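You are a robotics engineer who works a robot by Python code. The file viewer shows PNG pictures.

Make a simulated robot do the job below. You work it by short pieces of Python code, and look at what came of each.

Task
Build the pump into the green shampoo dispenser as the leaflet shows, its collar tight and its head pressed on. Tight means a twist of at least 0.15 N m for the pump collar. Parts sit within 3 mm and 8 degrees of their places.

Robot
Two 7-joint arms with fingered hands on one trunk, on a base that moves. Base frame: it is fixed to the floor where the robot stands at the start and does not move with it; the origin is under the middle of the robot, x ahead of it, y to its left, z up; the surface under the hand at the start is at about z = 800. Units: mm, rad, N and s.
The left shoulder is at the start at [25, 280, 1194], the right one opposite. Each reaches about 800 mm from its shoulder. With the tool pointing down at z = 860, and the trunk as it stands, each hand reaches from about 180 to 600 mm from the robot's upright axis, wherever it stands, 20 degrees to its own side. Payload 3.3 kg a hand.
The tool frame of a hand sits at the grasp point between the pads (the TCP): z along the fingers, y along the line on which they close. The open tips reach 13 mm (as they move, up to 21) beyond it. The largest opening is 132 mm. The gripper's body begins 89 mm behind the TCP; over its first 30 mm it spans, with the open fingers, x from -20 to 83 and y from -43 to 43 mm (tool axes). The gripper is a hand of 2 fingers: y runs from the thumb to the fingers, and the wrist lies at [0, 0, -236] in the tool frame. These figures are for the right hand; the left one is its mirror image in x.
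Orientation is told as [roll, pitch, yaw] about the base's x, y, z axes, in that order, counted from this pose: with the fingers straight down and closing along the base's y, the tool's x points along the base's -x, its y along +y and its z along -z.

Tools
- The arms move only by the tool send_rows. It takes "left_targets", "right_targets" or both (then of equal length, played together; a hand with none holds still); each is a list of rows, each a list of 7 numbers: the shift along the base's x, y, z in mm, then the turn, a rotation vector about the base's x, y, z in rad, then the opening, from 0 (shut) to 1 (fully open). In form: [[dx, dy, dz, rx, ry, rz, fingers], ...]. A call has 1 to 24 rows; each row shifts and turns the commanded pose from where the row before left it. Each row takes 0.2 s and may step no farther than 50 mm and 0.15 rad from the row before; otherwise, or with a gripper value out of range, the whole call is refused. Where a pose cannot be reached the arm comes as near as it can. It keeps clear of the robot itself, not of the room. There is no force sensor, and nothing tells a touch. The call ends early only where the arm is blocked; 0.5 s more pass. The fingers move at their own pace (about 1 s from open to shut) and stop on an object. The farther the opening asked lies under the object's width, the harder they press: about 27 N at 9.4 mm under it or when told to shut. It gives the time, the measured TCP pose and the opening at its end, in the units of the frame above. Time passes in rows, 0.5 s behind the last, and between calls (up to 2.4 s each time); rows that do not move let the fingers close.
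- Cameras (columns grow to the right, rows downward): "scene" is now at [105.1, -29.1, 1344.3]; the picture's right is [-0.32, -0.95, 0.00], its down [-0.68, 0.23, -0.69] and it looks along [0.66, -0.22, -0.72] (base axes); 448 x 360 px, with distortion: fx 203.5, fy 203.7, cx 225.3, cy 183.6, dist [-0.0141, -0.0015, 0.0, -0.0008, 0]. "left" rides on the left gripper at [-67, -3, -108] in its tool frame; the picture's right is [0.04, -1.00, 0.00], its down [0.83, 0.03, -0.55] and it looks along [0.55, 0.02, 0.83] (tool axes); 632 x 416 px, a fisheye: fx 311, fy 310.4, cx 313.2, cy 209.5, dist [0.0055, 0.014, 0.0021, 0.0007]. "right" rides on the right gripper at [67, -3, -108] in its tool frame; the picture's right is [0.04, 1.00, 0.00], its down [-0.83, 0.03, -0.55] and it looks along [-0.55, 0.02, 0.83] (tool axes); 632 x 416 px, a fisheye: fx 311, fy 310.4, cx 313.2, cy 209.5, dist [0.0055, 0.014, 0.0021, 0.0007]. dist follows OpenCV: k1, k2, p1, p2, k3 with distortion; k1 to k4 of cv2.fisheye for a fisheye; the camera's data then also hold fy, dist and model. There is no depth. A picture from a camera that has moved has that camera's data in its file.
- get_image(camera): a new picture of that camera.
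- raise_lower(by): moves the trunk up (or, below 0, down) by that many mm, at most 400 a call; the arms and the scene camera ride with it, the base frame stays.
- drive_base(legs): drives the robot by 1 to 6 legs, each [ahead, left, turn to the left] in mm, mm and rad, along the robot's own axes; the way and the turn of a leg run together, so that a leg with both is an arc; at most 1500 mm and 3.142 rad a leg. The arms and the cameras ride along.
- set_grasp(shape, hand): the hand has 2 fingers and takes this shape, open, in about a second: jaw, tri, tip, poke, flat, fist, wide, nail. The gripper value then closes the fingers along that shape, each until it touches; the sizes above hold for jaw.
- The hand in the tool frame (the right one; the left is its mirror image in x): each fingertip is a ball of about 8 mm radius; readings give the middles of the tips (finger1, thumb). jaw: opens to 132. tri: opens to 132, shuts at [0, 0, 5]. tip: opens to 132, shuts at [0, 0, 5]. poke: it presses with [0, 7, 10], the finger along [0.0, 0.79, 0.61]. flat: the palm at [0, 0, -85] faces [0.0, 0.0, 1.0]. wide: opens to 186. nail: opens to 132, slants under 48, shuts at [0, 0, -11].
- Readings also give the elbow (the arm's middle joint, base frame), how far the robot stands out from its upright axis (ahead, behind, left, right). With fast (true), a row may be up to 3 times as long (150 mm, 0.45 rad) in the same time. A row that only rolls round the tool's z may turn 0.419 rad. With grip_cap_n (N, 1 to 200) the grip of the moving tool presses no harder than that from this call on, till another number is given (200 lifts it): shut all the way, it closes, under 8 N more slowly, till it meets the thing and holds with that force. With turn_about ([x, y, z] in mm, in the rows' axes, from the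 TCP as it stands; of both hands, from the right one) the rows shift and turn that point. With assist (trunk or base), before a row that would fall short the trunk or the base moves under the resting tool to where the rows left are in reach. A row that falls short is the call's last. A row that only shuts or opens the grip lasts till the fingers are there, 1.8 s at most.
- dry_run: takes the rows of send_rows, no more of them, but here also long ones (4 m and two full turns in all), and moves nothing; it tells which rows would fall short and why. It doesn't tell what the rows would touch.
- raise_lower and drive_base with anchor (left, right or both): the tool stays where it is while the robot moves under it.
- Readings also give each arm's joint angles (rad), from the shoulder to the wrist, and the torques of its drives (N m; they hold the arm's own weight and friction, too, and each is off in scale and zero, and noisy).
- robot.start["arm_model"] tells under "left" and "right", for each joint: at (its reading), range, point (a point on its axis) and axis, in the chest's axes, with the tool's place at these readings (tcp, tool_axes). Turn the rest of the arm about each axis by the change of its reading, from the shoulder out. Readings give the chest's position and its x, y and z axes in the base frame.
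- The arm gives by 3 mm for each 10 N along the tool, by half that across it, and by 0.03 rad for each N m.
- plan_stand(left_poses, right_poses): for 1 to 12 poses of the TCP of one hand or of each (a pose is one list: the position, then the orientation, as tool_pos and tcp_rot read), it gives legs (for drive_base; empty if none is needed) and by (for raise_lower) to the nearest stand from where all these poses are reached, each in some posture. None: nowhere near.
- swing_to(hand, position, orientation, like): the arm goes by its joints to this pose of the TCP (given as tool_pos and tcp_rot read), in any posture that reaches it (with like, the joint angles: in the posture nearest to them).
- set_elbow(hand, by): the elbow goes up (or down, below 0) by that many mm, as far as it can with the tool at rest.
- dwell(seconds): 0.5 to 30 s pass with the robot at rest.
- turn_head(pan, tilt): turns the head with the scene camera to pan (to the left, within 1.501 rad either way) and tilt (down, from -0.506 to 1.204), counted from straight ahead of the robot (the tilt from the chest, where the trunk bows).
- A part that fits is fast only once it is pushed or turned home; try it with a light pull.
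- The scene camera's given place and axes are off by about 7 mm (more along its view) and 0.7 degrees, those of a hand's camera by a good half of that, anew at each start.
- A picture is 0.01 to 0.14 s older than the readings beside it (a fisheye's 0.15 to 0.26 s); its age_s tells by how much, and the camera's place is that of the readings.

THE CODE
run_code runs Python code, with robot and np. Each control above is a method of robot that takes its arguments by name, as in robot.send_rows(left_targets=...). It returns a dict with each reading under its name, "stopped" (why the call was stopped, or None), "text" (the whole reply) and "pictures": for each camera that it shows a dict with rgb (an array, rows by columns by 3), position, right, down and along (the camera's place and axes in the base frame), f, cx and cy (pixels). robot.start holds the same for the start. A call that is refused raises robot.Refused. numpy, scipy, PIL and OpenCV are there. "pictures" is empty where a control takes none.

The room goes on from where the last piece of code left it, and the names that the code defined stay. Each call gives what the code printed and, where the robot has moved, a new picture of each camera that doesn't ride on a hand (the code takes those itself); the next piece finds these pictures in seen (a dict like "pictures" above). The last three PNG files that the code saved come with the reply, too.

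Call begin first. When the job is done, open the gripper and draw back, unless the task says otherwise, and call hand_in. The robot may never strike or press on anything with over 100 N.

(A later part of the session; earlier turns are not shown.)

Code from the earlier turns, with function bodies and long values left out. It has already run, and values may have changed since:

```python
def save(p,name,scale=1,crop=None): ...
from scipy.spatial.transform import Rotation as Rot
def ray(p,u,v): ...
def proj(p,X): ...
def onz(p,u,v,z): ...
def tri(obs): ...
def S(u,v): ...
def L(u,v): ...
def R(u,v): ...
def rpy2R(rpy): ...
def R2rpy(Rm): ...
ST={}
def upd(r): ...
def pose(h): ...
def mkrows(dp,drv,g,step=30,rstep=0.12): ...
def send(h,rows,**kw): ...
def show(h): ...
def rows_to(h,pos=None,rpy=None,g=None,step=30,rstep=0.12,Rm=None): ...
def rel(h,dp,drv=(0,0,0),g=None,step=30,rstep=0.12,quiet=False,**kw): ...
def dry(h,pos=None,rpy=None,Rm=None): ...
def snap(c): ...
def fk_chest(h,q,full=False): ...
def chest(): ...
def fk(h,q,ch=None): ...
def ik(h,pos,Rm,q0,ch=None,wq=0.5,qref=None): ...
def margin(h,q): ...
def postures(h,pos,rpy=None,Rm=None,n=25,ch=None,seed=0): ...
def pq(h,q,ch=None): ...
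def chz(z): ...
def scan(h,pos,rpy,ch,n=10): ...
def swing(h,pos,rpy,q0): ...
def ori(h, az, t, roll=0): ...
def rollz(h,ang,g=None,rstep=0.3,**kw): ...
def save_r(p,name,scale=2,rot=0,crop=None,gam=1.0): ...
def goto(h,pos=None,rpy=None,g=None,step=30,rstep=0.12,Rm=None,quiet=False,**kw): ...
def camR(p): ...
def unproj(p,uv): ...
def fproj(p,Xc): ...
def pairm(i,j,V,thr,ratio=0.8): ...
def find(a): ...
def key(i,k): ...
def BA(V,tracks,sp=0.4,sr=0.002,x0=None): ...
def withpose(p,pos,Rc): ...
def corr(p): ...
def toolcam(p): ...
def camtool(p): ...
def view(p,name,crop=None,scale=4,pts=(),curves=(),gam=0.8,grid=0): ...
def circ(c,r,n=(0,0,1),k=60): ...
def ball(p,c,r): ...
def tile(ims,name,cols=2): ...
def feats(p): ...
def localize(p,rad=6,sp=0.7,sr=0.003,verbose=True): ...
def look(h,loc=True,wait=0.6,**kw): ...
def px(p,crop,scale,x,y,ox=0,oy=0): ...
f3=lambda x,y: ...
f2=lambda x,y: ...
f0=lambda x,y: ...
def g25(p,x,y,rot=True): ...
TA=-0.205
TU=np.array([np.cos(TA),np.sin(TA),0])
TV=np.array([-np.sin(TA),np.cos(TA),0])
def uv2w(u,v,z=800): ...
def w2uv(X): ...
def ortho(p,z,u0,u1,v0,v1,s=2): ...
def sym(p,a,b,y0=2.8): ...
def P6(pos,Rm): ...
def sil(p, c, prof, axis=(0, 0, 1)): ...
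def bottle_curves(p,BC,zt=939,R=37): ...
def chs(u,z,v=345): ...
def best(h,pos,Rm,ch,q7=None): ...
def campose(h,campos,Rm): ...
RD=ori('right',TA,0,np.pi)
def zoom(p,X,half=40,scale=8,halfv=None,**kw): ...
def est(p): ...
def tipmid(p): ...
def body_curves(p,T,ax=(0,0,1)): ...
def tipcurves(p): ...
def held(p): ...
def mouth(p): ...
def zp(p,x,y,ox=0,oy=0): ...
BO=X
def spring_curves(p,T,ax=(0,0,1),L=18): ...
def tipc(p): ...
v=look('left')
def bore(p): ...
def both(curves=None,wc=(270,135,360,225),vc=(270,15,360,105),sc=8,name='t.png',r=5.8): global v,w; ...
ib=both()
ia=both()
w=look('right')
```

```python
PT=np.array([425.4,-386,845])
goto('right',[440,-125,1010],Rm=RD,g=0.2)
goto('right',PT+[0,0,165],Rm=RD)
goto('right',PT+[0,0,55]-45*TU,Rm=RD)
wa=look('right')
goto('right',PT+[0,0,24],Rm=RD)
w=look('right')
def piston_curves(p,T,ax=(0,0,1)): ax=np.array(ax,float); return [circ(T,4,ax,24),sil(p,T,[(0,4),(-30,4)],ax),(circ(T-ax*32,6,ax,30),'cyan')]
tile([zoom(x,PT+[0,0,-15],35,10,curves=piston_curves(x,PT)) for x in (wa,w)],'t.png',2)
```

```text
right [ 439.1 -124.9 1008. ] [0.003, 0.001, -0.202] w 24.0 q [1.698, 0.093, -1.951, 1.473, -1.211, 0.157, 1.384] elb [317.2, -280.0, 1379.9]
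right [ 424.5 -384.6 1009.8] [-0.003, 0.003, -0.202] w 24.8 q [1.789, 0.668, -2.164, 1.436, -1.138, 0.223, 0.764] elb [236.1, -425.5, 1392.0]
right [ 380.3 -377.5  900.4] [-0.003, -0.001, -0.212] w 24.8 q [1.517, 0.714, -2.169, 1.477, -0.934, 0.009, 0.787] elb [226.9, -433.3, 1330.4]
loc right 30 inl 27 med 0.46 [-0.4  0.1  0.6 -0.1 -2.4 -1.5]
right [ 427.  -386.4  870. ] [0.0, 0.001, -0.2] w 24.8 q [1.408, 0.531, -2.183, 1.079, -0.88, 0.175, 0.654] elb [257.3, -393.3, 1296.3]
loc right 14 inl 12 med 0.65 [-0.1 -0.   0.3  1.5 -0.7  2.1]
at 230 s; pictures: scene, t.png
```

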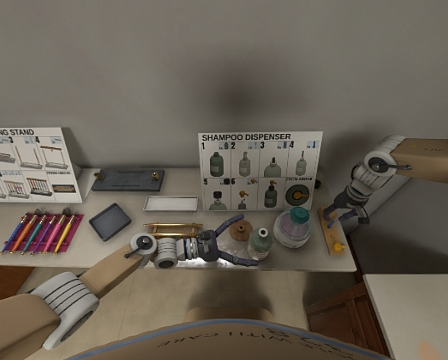

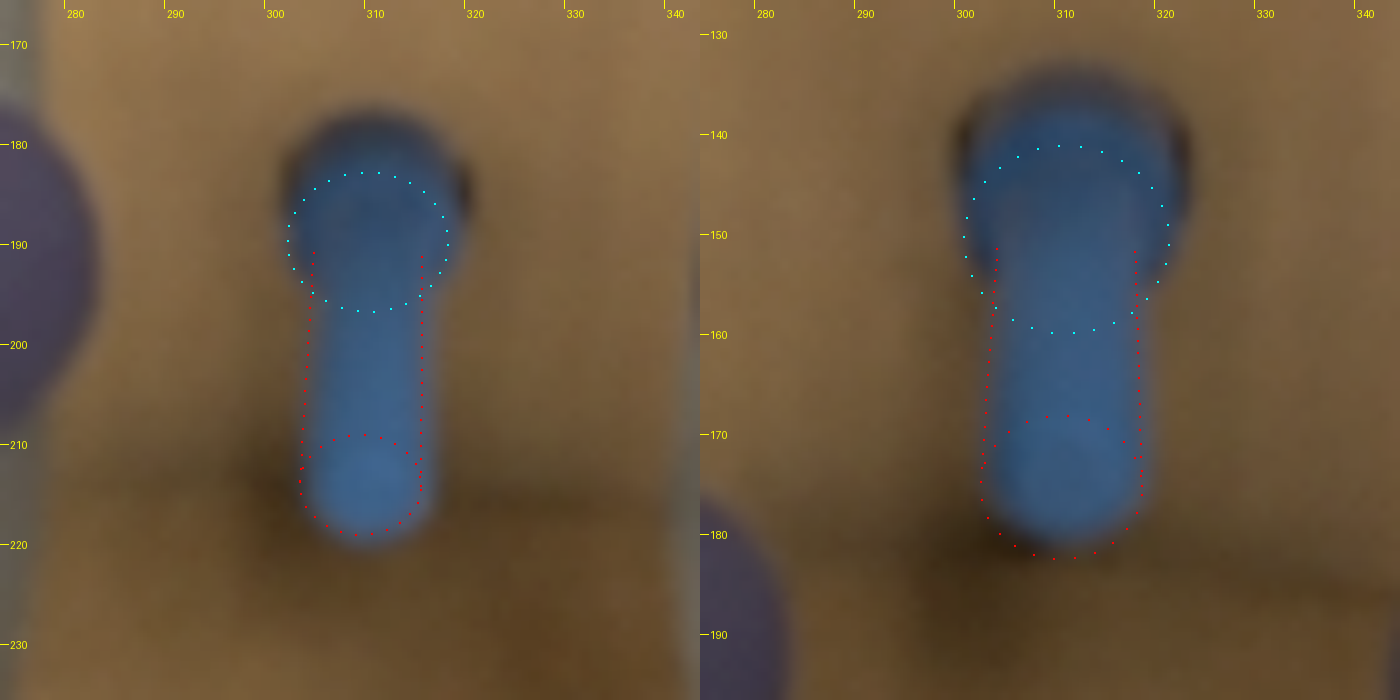

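```python
X,res=tri([(wa,310.5,214.8),(w,311.2,174.2)]); print(X,res)
TIP=np.array([0,1.3,4.8])
Tg=onz(w,311.2,174.2,845.5); d=Tg+[0,0,-8]-tipc(w); print(Tg,d)
rel('right',d,step=7,g=0.15)
w=look('right'); print(tipc(w),tipmid(w))
T0=tipc(w); T0[2]=845.5
zoom(w,T0,60,8,halfv=55,curves=piston_curves(w,T0)+tipcurves(w)).save('t.png')
```

```text
[ 421.6 -384.9  851.4] [0.2, 0.2]
[ 424.6 -385.6  845.5] [ -0.6  -1.3 -27.2]
right [ 426.5 -387.1  841.7] [-0.001, 0.0, -0.202] w 21.0 q [1.326, 0.478, -2.194, 0.951, -0.827, 0.202, 0.623] elb [259.7, -382.2, 1277.6]
loc right 9 inl 5 med 0.68 [ 0.2 -0.5  1.   2.  -2.9 -3.7]
[ 424.6 -386.7  838.6] [ 425.3 -386.4  838. ]
at 232 s; pictures: scene, t.png
```

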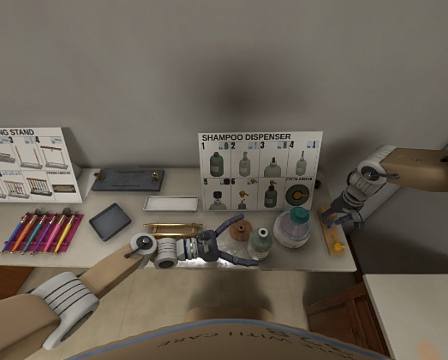

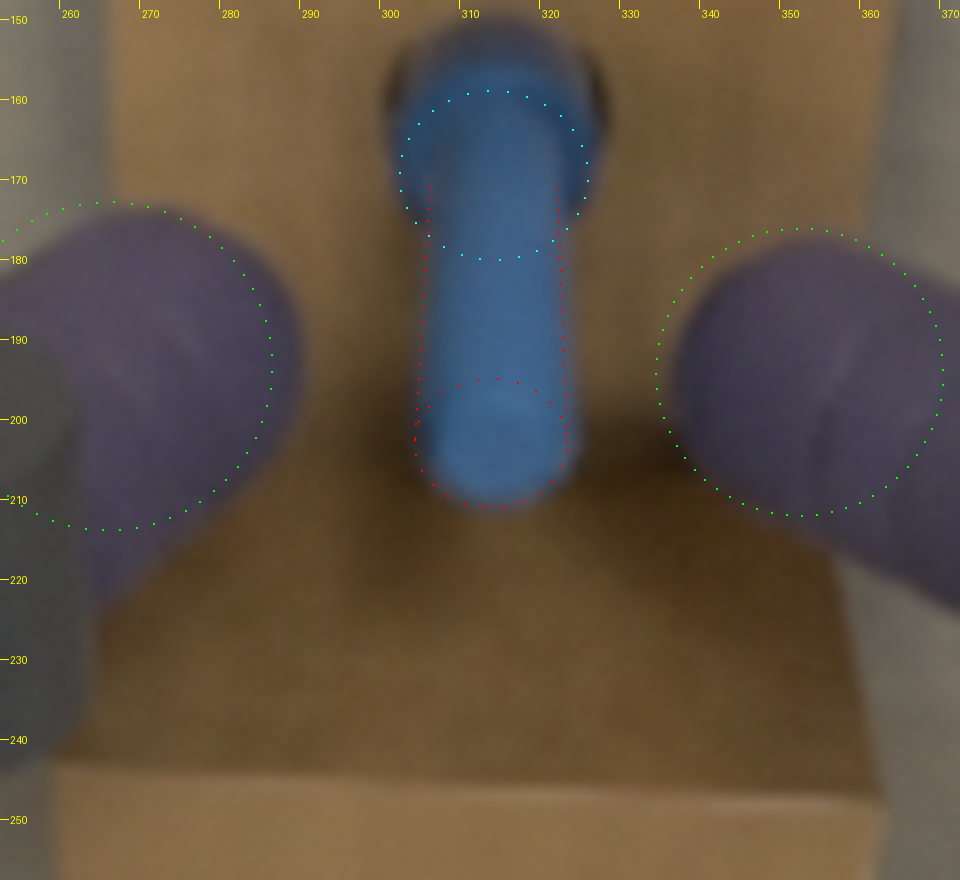

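```python
rel('right',-0.6*TU,step=4)
wa=look('right',loc=False); print(tipc(wa))
rel('right',[0,0,0],g=0,grip_cap_n=4); print(ST['right_fingertips'])
wb=look('right',loc=False)
rel('right',[0,0,16],step=3)
wc=look('right',loc=False)
tile([view(x,None,(265,135,365,235),6,grid=10) for x in (wa,wb,wc)],'t.png',3)
```

```text
right [ 426.5 -387.6  840.5] [-0.001, -0.002, -0.202] w 21.0 q [1.328, 0.482, -2.192, 0.958, -0.827, 0.197, 0.625] elb [259.7, -382.2, 1277.6]
[ 424.  -386.7  839.7]
right [ 426.6 -387.8  840.6] [-0.001, -0.002, -0.202] w 6.0 q [1.328, 0.482, -2.192, 0.958, -0.827, 0.199, 0.625] elb [259.7, -382.2, 1277.6]
[[-0.1, 8.7, 4.7], [-0.6, -11.1, 4.2]]
right [ 425.4 -387.5  857.3] [-0.001, -0.002, -0.202] w 3.5 q [1.374, 0.517, -2.178, 1.031, -0.862, 0.176, 0.635] elb [256.1, -390.3, 1288.7]
at 237 s; pictures: scene, t.png
```

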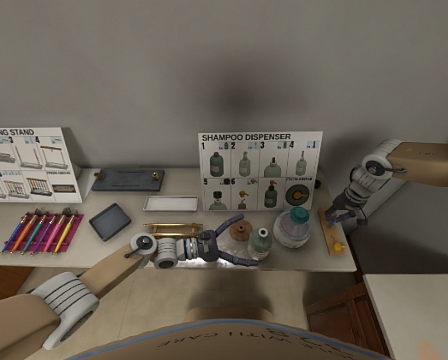

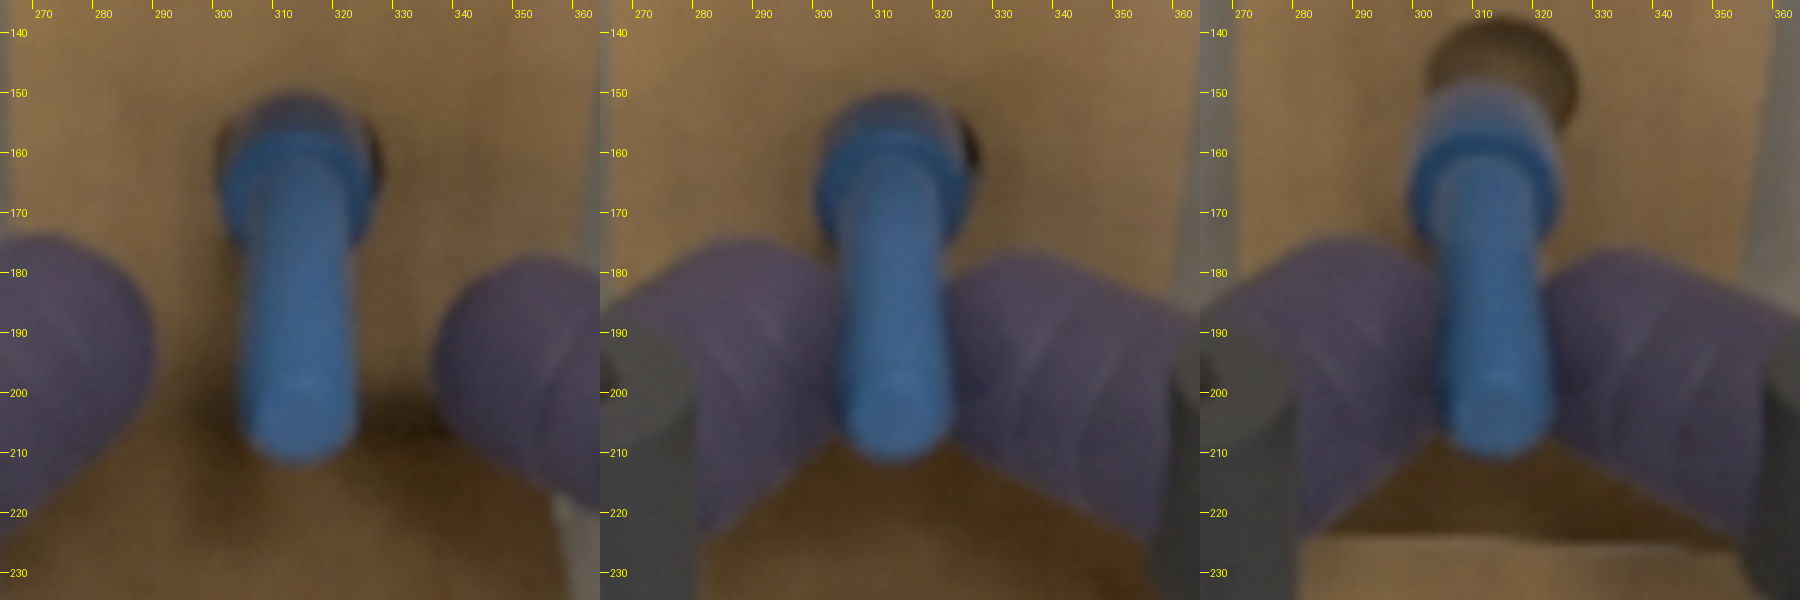

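```python
goto('right',[424,-386,1025],Rm=RD,step=25)
goto('right',[BO[0],BO[1],1025],Rm=RD,step=25)
rel('right',np.array([BO[0],BO[1],994])-pose('right')[0],step=10)
both(wc=(270,125,360,215),r=6)
```

```text
right [ 424.1 -386.8 1025.1] [0.001, -0.004, -0.202] w 3.4 q [1.772, 0.7, -2.047, 1.436, -1.241, 0.19, 0.73] elb [229.5, -431.7, 1391.0]
right [ 397.8 -105.6 1026. ] [0.003, 0.007, -0.201] w 3.4 q [1.772, 0.098, -1.95, 1.712, -1.183, 0.148, 1.602] elb [315.5, -278.1, 1401.1]
right [ 394.2 -105.9  993.3] [0.003, 0.007, -0.203] w 3.4 q [1.695, 0.087, -1.99, 1.681, -1.148, 0.08, 1.583] elb [317.2, -276.2, 1380.0]
at 245 s; pictures: scene, t.png
```

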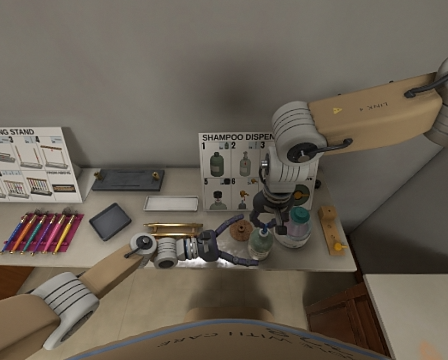

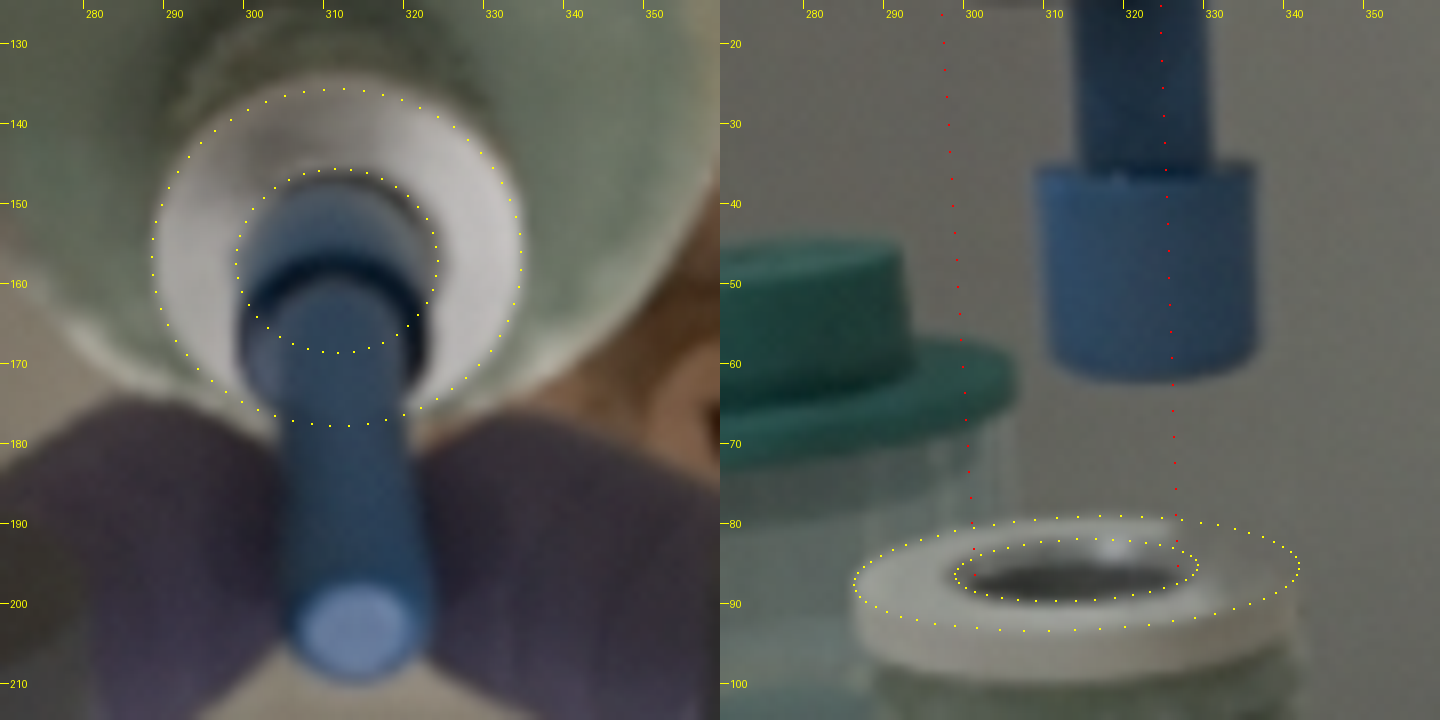

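```python
rel('right',4.7*TU+0.3*TV+[0,0,-8],step=3)
both(wc=(270,125,360,215),r=6)
```

```text
right [ 398.9 -105.7  985.6] [0.003, 0.007, -0.203] w 3.4 q [1.677, 0.077, -2.002, 1.642, -1.138, 0.077, 1.557] elb [317.9, -273.9, 1373.5]
at 247 s; pictures: scene, t.png
```

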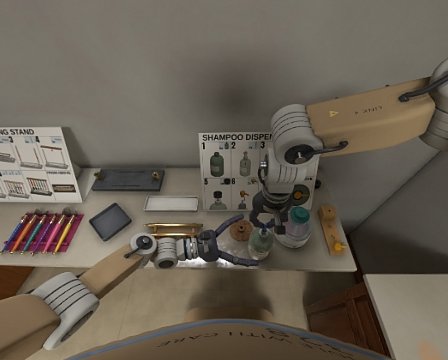

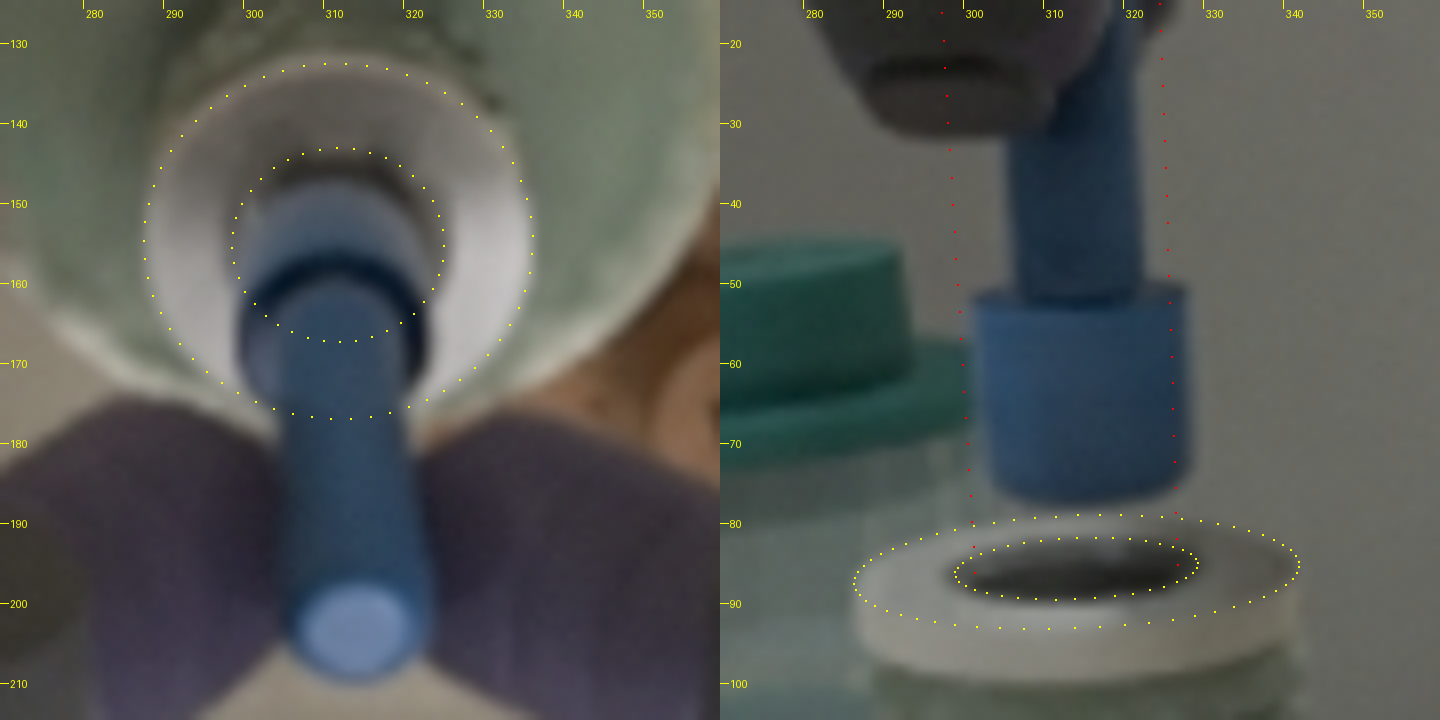

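```python
rel('right',0.9*TU+0.3*TV+[0,0,-3.5],step=2)
ia=both(wc=(270,125,360,215),r=6)
rel('right',[0,0,-6],step=2)
ib=both(wc=(270,125,360,215),r=6); tile(ia+ib,'t.png')
```

```text
right [ 400.4 -106.3  981.9] [0.003, 0.007, -0.203] w 3.4 q [1.67, 0.073, -2.007, 1.628, -1.134, 0.075, 1.548] elb [320.0, -273.1, 1371.8]
right [ 400.2 -106.1  976.4] [0.003, 0.007, -0.203] w 3.4 q [1.656, 0.072, -2.014, 1.618, -1.127, 0.066, 1.541] elb [321.2, -271.7, 1368.3]
at 251 s; pictures: scene, t.png
```

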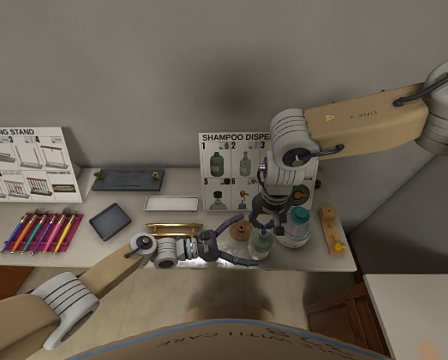

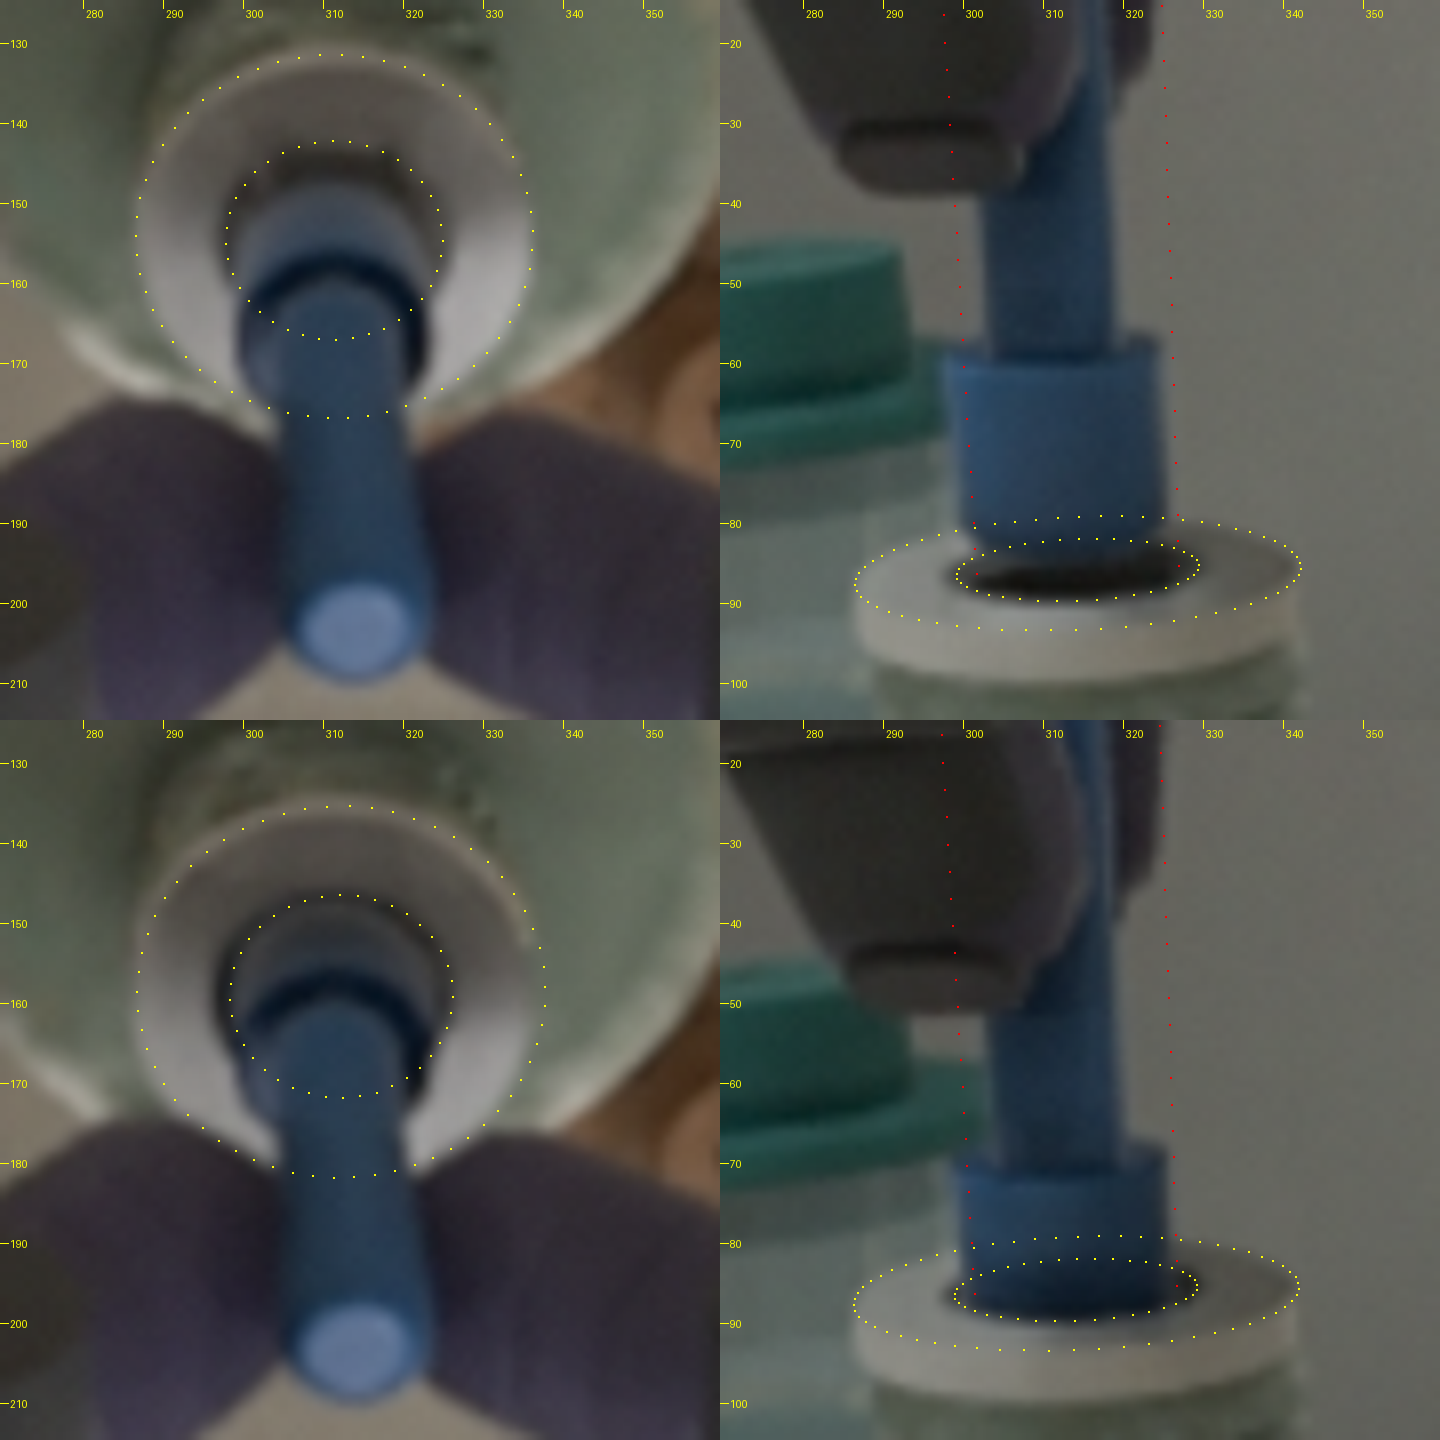

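```python
rel('right',-0.5*TU-0.7*TV+[0,0,-7],step=2)
ia=both(wc=(270,125,360,215),r=6)
send('right',[[0,0,0,0,0,0,g] for g in (0.05,0.08,0.12,0.16,0.22)])
rel('right',[0,0,30],step=8)
ib=both(wc=(270,115,360,205),r=6); tile(ia+ib,'t.png')
```

```text
right [ 399.2 -106.2  968.7] [0.003, 0.007, -0.203] w 3.4 q [1.639, 0.07, -2.023, 1.609, -1.117, 0.052, 1.534] elb [314.4, -267.3, 1361.6]
right [ 400.  -105.7  999.3] [0.004, 0.006, -0.202] w 27.6 q [1.723, 0.08, -1.997, 1.667, -1.141, 0.112, 1.576] elb [316.0, -273.9, 1385.9]
at 258 s; pictures: scene, t.png
```

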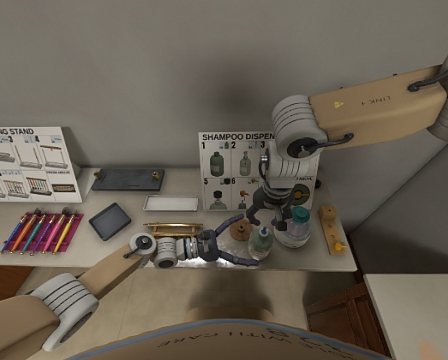

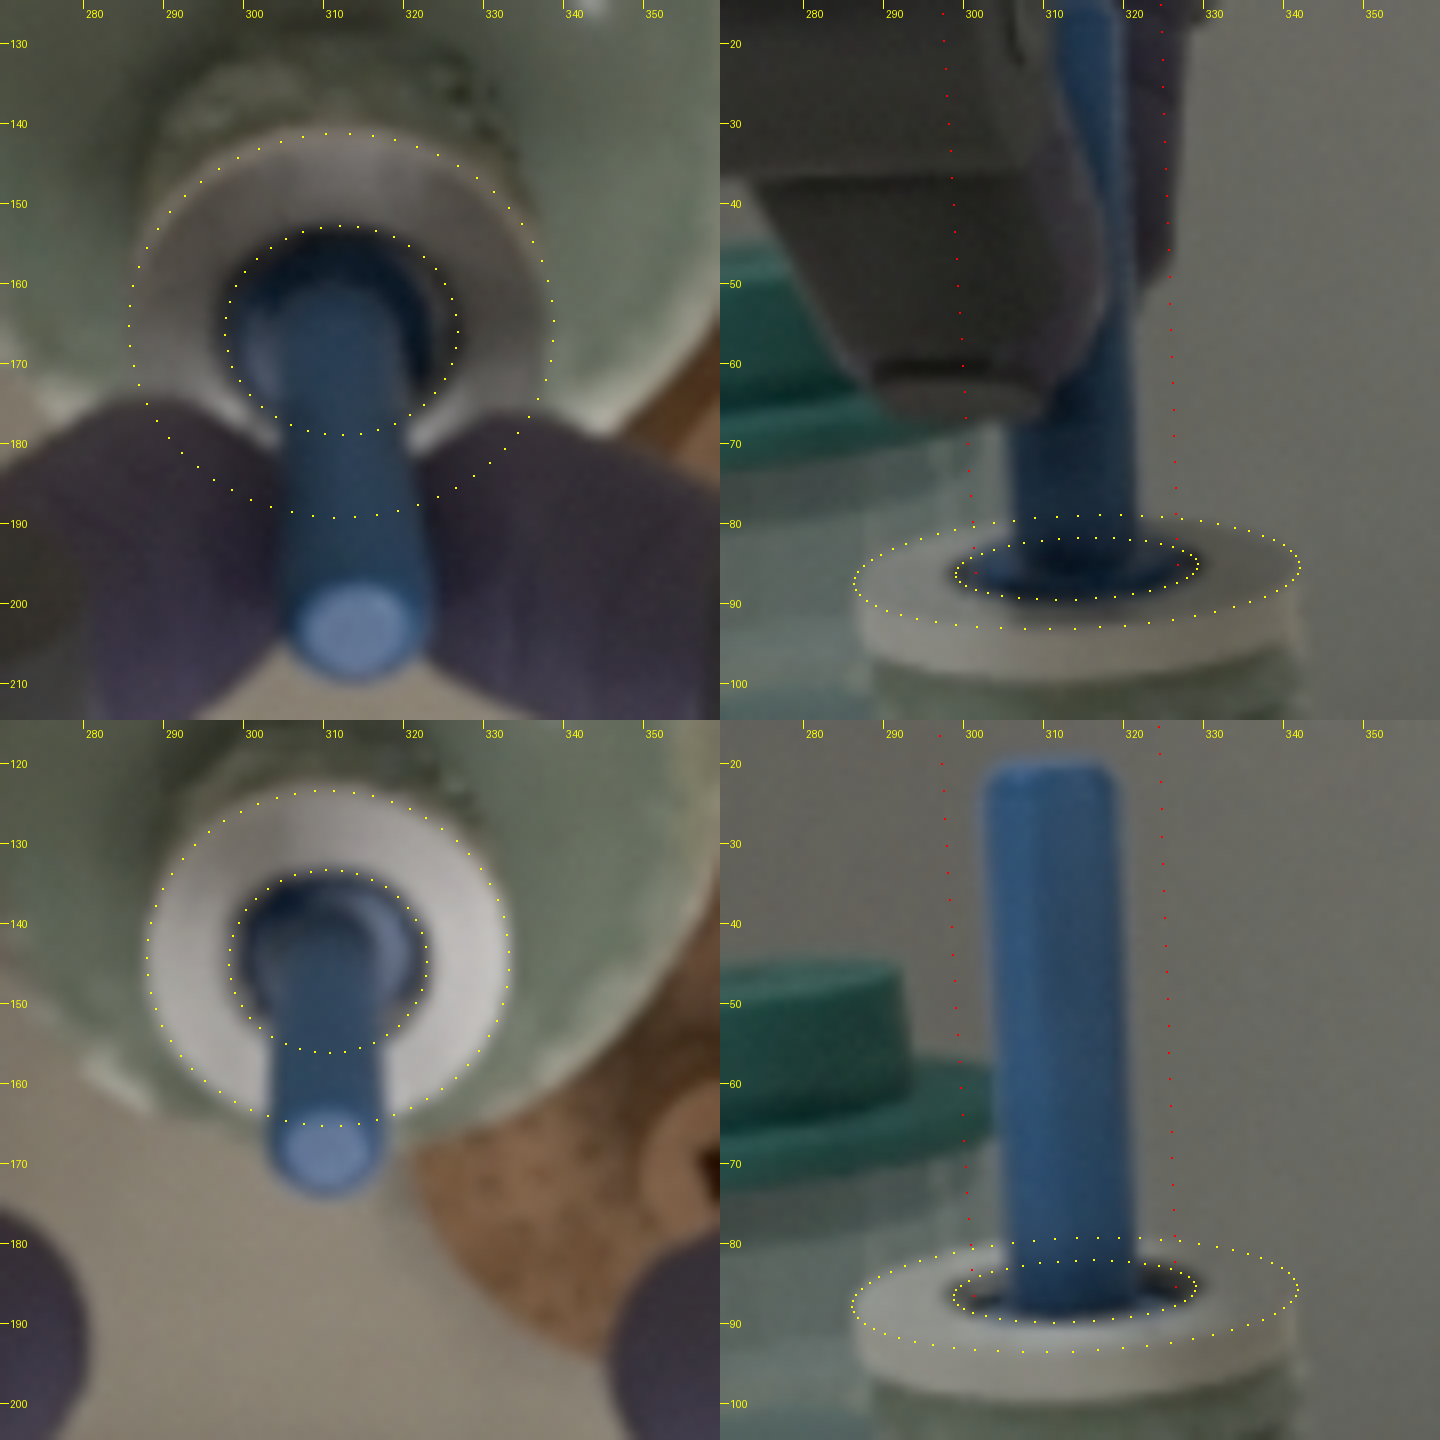

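```python
X,res=tri([(w,310.2,168.5),(v,310.7,20.3)]); print('stem top',X,res); STEM=X
PVq=list(ST['left_joint angles']); PV,RV=pose('left')
rel('right',[0,0,60],step=20)
goto('right',uv2w(120,60,1100),Rm=ori('right',TA+0.2,0.25,np.pi),g=0.42)
rel('left',110*TV,step=25)
goto('left',uv2w(80,620,1080),Rm=ori('left',TA-0.9,1.25,0))
print(ST['stands out'])
r=upd(robot.drive_base(legs=[[80,-60,0]])); print(w2uv([*ST['robot x, y, heading'][:2],0]),ST['robot x, y, heading'])
r=upd(robot.raise_lower(by=-55)); print(ST['chest position']); show('left'); show('right'); print(w2uv(pose('right')[0]))
CT=np.array([616.9,-430.1,819])
RC=ori('right',TA+0.55,0.55,np.pi)
q,e=ik('right',CT+[0,0,-4],RC,ST['right_joint angles']); pq('right',q); print(e,[w2uv(x) for x in fk('right',q)[2][3:]])
dry('right',CT+[0,0,-4]-90*RC[:,2],Rm=RC)
```

```text
stem top [ 396.3 -105.6  974. ] [0.1, 0.1]
right [ 400.3 -108.9 1059.3] [0.005, 0.005, -0.202] w 27.7 q [1.847, 0.119, -1.901, 1.737, -1.23, 0.222, 1.609] elb [307.2, -283.6, 1423.8]
right [ 396.5 -373.6 1098.7] [-0.002, -0.25, -0.01] w 54.8 q [2.058, 0.983, -2.072, 1.995, -1.206, 0.021, 0.791] elb [151.6, -478.2, 1430.4]
left [423.4  46.3 909.5] [0.02, -1.501, -1.566] w 131.5 q [0.353, 0.353, -0.668, 0.845, -0.988, 0.7, 1.375] elb [277.8, 388.0, 1102.7]
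left [ 470.5  182.  1081.3] [0.003, -1.248, -1.114] w 131.5 q [-0.222, 0.649, 0.187, 2.182, -0.944, -0.033, 2.327] elb [157.5, 511.3, 1127.1]
[444.0, 287.0, 530.0, 581.0]
[-211.2  359.8    0. ] [134.5, -13.7, -0.201]
[139.7, -14.1, 1301.6]
left [ 536.3  109.3 1026.5] [0.006, -1.25, -1.116] w 131.5 q [-0.243, 0.723, 0.131, 2.192, -0.843, -0.016, 2.34] elb [226.1, 451.7, 1084.8]
right [ 462.1 -444.9 1044.1] [-0.005, -0.249, -0.009] w 54.8 q [1.726, 1.03, -1.587, 1.965, -1.464, -0.061, 0.742] elb [223.4, -556.7, 1328.3]
[ 197.3    4.4 1044.1]
[1.17, 0.58, -1.88, 0.89, -0.39, 0.13, -0.11] m 0.68 elb [ 300.5 -471.1 1192.1]
0.004840191238991811 [array([  44.5,  -54.2, 1192.1]), array([ 205.4,  -25.3, 1076.9]), array([ 240.5,  -14.1, 1016.5]), array([265. ,   0.9, 969.7])]
every row is in reach
right fingertips at the last pose, as now bent (base frame): [[565.0, -412.0, 886.0], [589.0, -480.0, 887.0]]
at 269 s; pictures: scene
```

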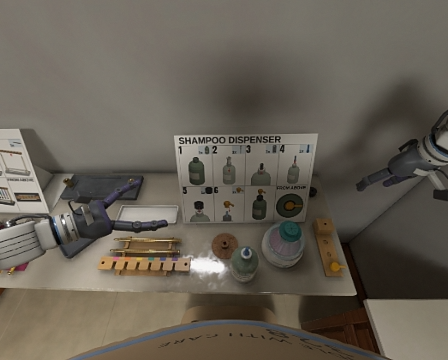

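```python
goto('right',CT+[0,0,40]-110*RC[:,2],Rm=RC,g=0.42,step=22)
wa=look('right')
goto('right',CT+[0,0,-4]-45*RC[:,2],Rm=RC,step=18)
w=look('right')
def collar_curves(p,T,ax=(0,0,1),R=16,H=20): ax=np.array(ax,float); return [circ(T,R,ax,40),circ(T,4.5,ax,20),(circ(T-ax*H,R,ax,40),'cyan')]
tile([zoom(x,CT+[0,0,-8],45,8,gam=0.55,curves=collar_curves(x,CT,H=19)) for x in (wa,w)],'t.png',2); view(w,'r.png',scale=2)
```

```text
right [ 564.9 -451.5  952.3] [-0.004, -0.544, 0.347] w 54.8 q [1.408, 1.012, -1.679, 1.581, -0.771, -0.089, -0.038] elb [221.1, -553.1, 1269.3]
loc right 8 inl 7 med 0.53 [-0.3 -1.2 -0.5  4.8 -0.6 -3.2]
right [ 594.2 -435.9  853.9] [0.002, -0.555, 0.341] w 54.8 q [1.183, 0.787, -1.709, 1.222, -0.529, -0.037, -0.168] elb [265.0, -516.3, 1214.1]
loc: few 0
at 274 s; pictures: scene, t.png, r.png
```

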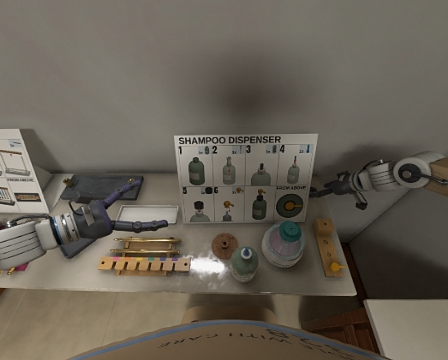

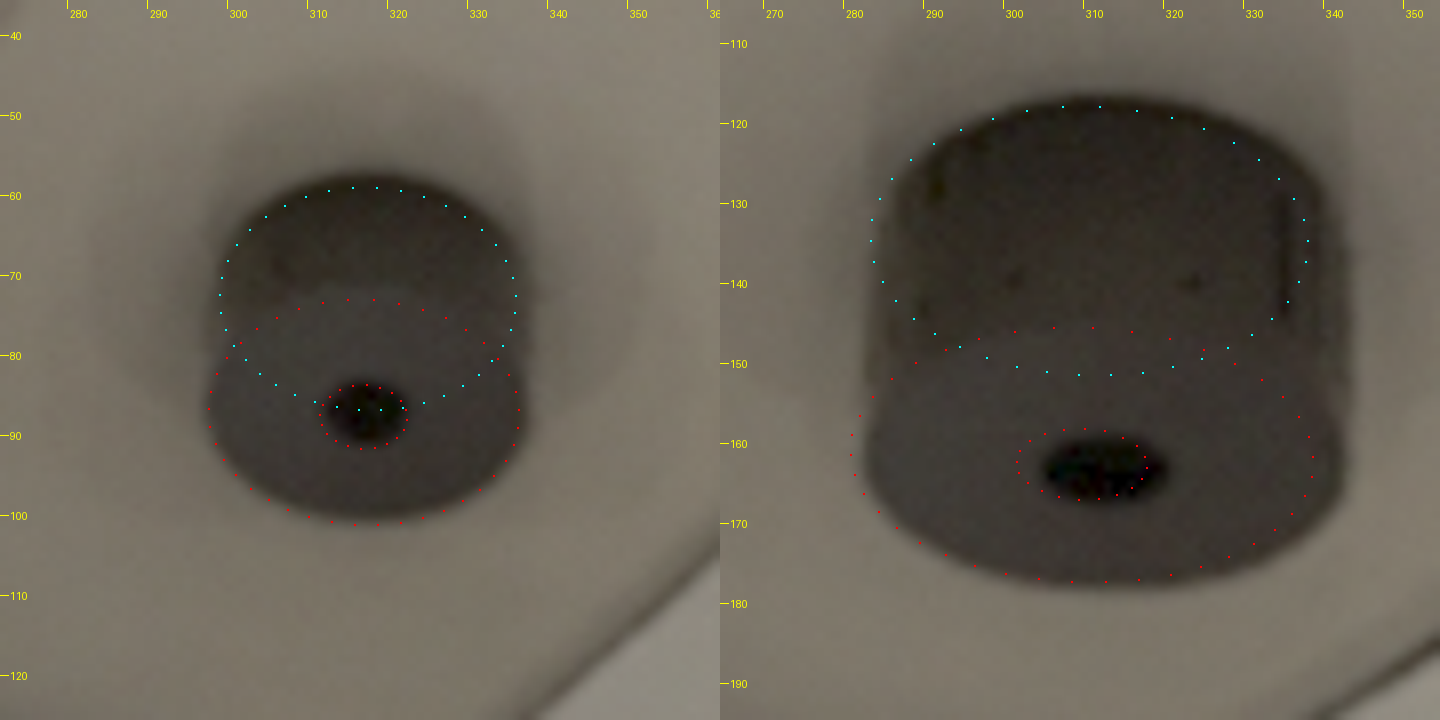

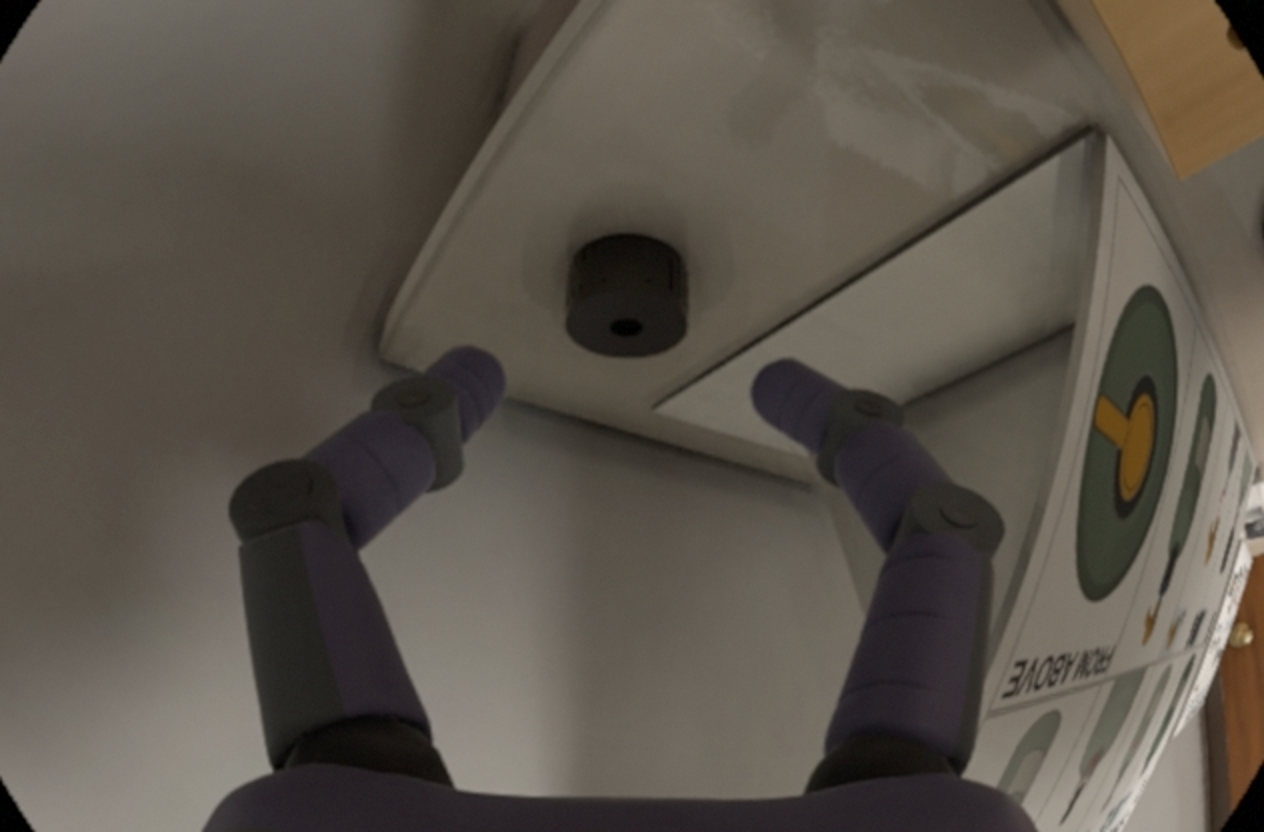

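```python
Tg=onz(w,312.8,163.4,820); d=Tg+[0,0,-7]-tipc(w); print(Tg,d)
rel('right',d,step=8,g=0.37)
w=look('right',loc=False); print(tipc(w),tipmid(w))
T0=tipc(w); T0[2]=820
zoom(w,T0,90,6,halfv=60,gam=0.55,curves=collar_curves(w,T0,R=16.7)+tipcurves(w)).save('t.png')
```

```text
[ 615.5 -428.8  820. ] [ 21.1   7.  -37.9]
right [ 615.7 -431.1  815.5] [0.004, -0.555, 0.341] w 49.0 q [1.117, 0.625, -1.721, 0.946, -0.471, 0.059, -0.215] elb [290.4, -482.7, 1188.4]
[ 617.5 -427.6  813.1] [ 617.6 -427.9  812.7]
at 276 s; pictures: scene, t.png
```

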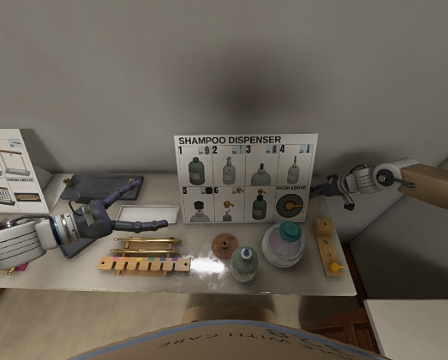

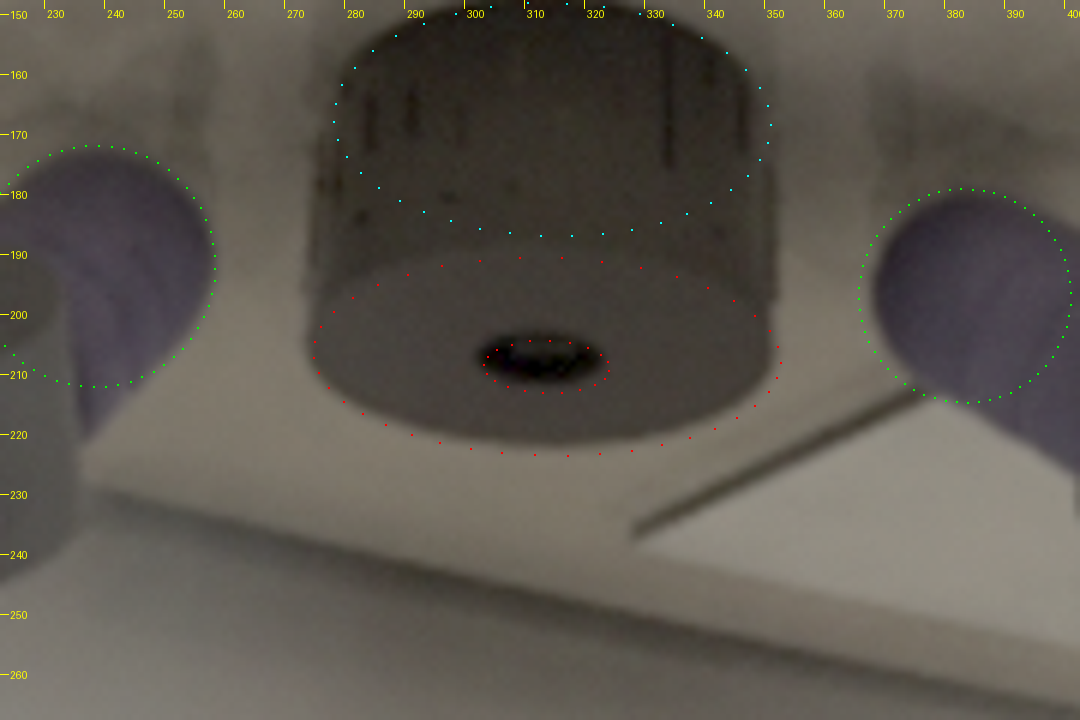

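```python
dh=np.array([np.cos(TA+.55),np.sin(TA+.55),0])
rel('right',-0.7*dh,quiet=True)
rel('right',[0,0,0],g=0,grip_cap_n=5); print(ST['right_fingertips'])
wb=look('right',loc=False); PC0,RC0=est(wb)
rel('right',[0,0,12],step=4)
rel('right',-100*RC[:,2]+[0,0,30],step=18)
wc=look('right',loc=False)
tile([view(x,None,(240,130,390,240),6,grid=10,gam=0.55) for x in (wb,wc)],'t.png',2)
```

```text
right [ 615.2 -429.2  815.5] [0.002, -0.555, 0.341] w 31.3 q [1.117, 0.628, -1.719, 0.953, -0.469, 0.054, -0.215] elb [290.4, -482.7, 1188.4]
[[0.1, 24.1, 5.0], [-0.1, -22.5, 3.7]]
right [ 614.9 -430.8  827.8] [0.002, -0.555, 0.341] w 30.6 q [1.14, 0.658, -1.71, 1.011, -0.496, 0.031, -0.204] elb [289.1, -488.8, 1195.2]
right [ 564.3 -449.8  942.9] [0.002, -0.556, 0.341] w 30.5 q [1.379, 1.009, -1.681, 1.571, -0.731, -0.094, -0.049] elb [225.4, -553.3, 1261.2]
at 282 s; pictures: scene, t.png
```

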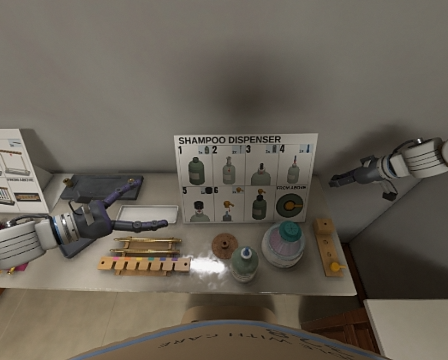

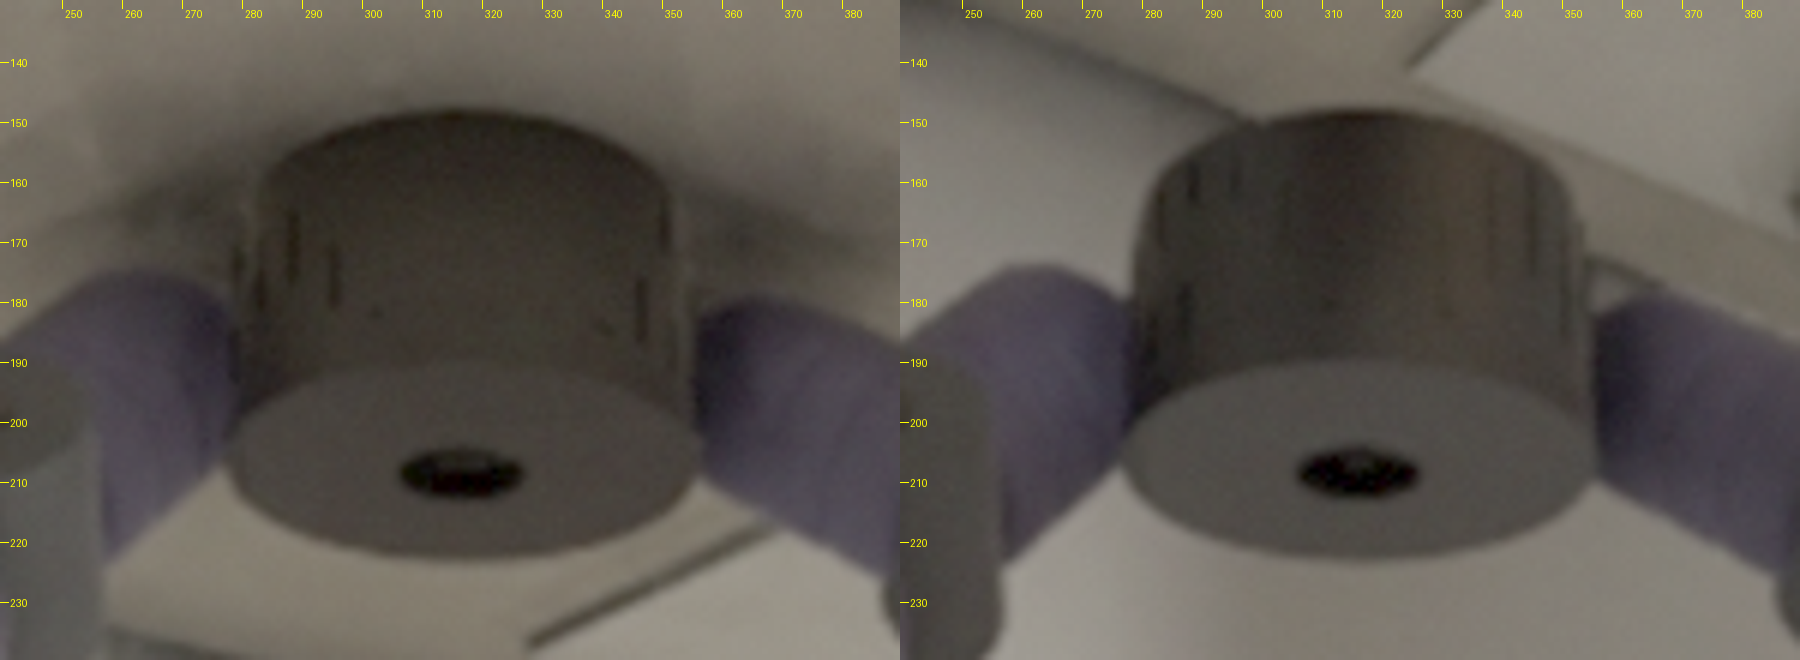

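```python
rel('right',-90*TU+[0,0,70],step=22)
r=upd(robot.raise_lower(by=52))
r=upd(robot.drive_base(legs=[[-80,57,0]])); print(w2uv([*ST['robot x, y, heading'][:2],0]),ST['robot x, y, heading'],ST['chest position'])
show('left'); show('right'); print(w2uv(pose('left')[0]),w2uv(pose('right')[0]))
goto('left',PV+110*TV+[0,0,30],Rm=RV)
goto('left',PV+[0,0,12],Rm=RV,step=20)
v=look('left'); view(v,'l.png',(200,0,430,200),4,grid=10,curves=bore(v),pts=[STEM])
Rc2=Rot.from_rotvec([0,0,-0.2]).as_matrix()@RC0
dry('right',STEM+[0,0,50],Rm=Rc2)
```

```text
right [ 478.3 -431.3 1013.7] [0.002, -0.556, 0.341] w 30.5 q [1.497, 1.299, -1.588, 2.079, -0.948, -0.178, 0.164] elb [147.4, -579.9, 1294.2]
[-291.8  413.8    0. ] [66.5, 55.5, -0.202] [73.0, 56.3, 1352.1]
left [ 471.7  181.  1077.6] [0.004, -1.25, -1.112] w 131.5 q [-0.244, 0.768, 0.08, 2.185, -0.777, -0.01, 2.347] elb [160.8, 533.5, 1146.1]
right [ 411.8 -359.4 1065.8] [0.004, -0.555, 0.343] w 30.5 q [1.035, 1.255, -1.011, 2.059, -1.129, -0.216, 0.124] elb [81.2, -504.0, 1308.0]
[  79.3  619.1 1077.6] [ 130.7   77.8 1065.8]
left [418.5  50.8 940.5] [0.044, -1.502, -1.595] w 131.5 q [0.241, 0.443, -0.586, 1.175, -0.92, 0.581, 1.56] elb [250.8, 419.8, 1096.2]
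left [400.9 -57.6 922.6] [0.046, -1.504, -1.594] w 131.5 q [0.311, 0.178, -0.695, 0.977, -0.796, 0.489, 1.491] elb [260.0, 340.0, 1086.5]
loc left 95 inl 89 med 0.38 [ 0.1  0.7 -1.2 -1.3 -1.2  1.8]
every row is in reach
right fingertips at the last pose, as now bent (base frame): [[395.0, -82.0, 1020.0], [401.0, -127.0, 1021.0]]
at 292 s; pictures: scene, l.png
```

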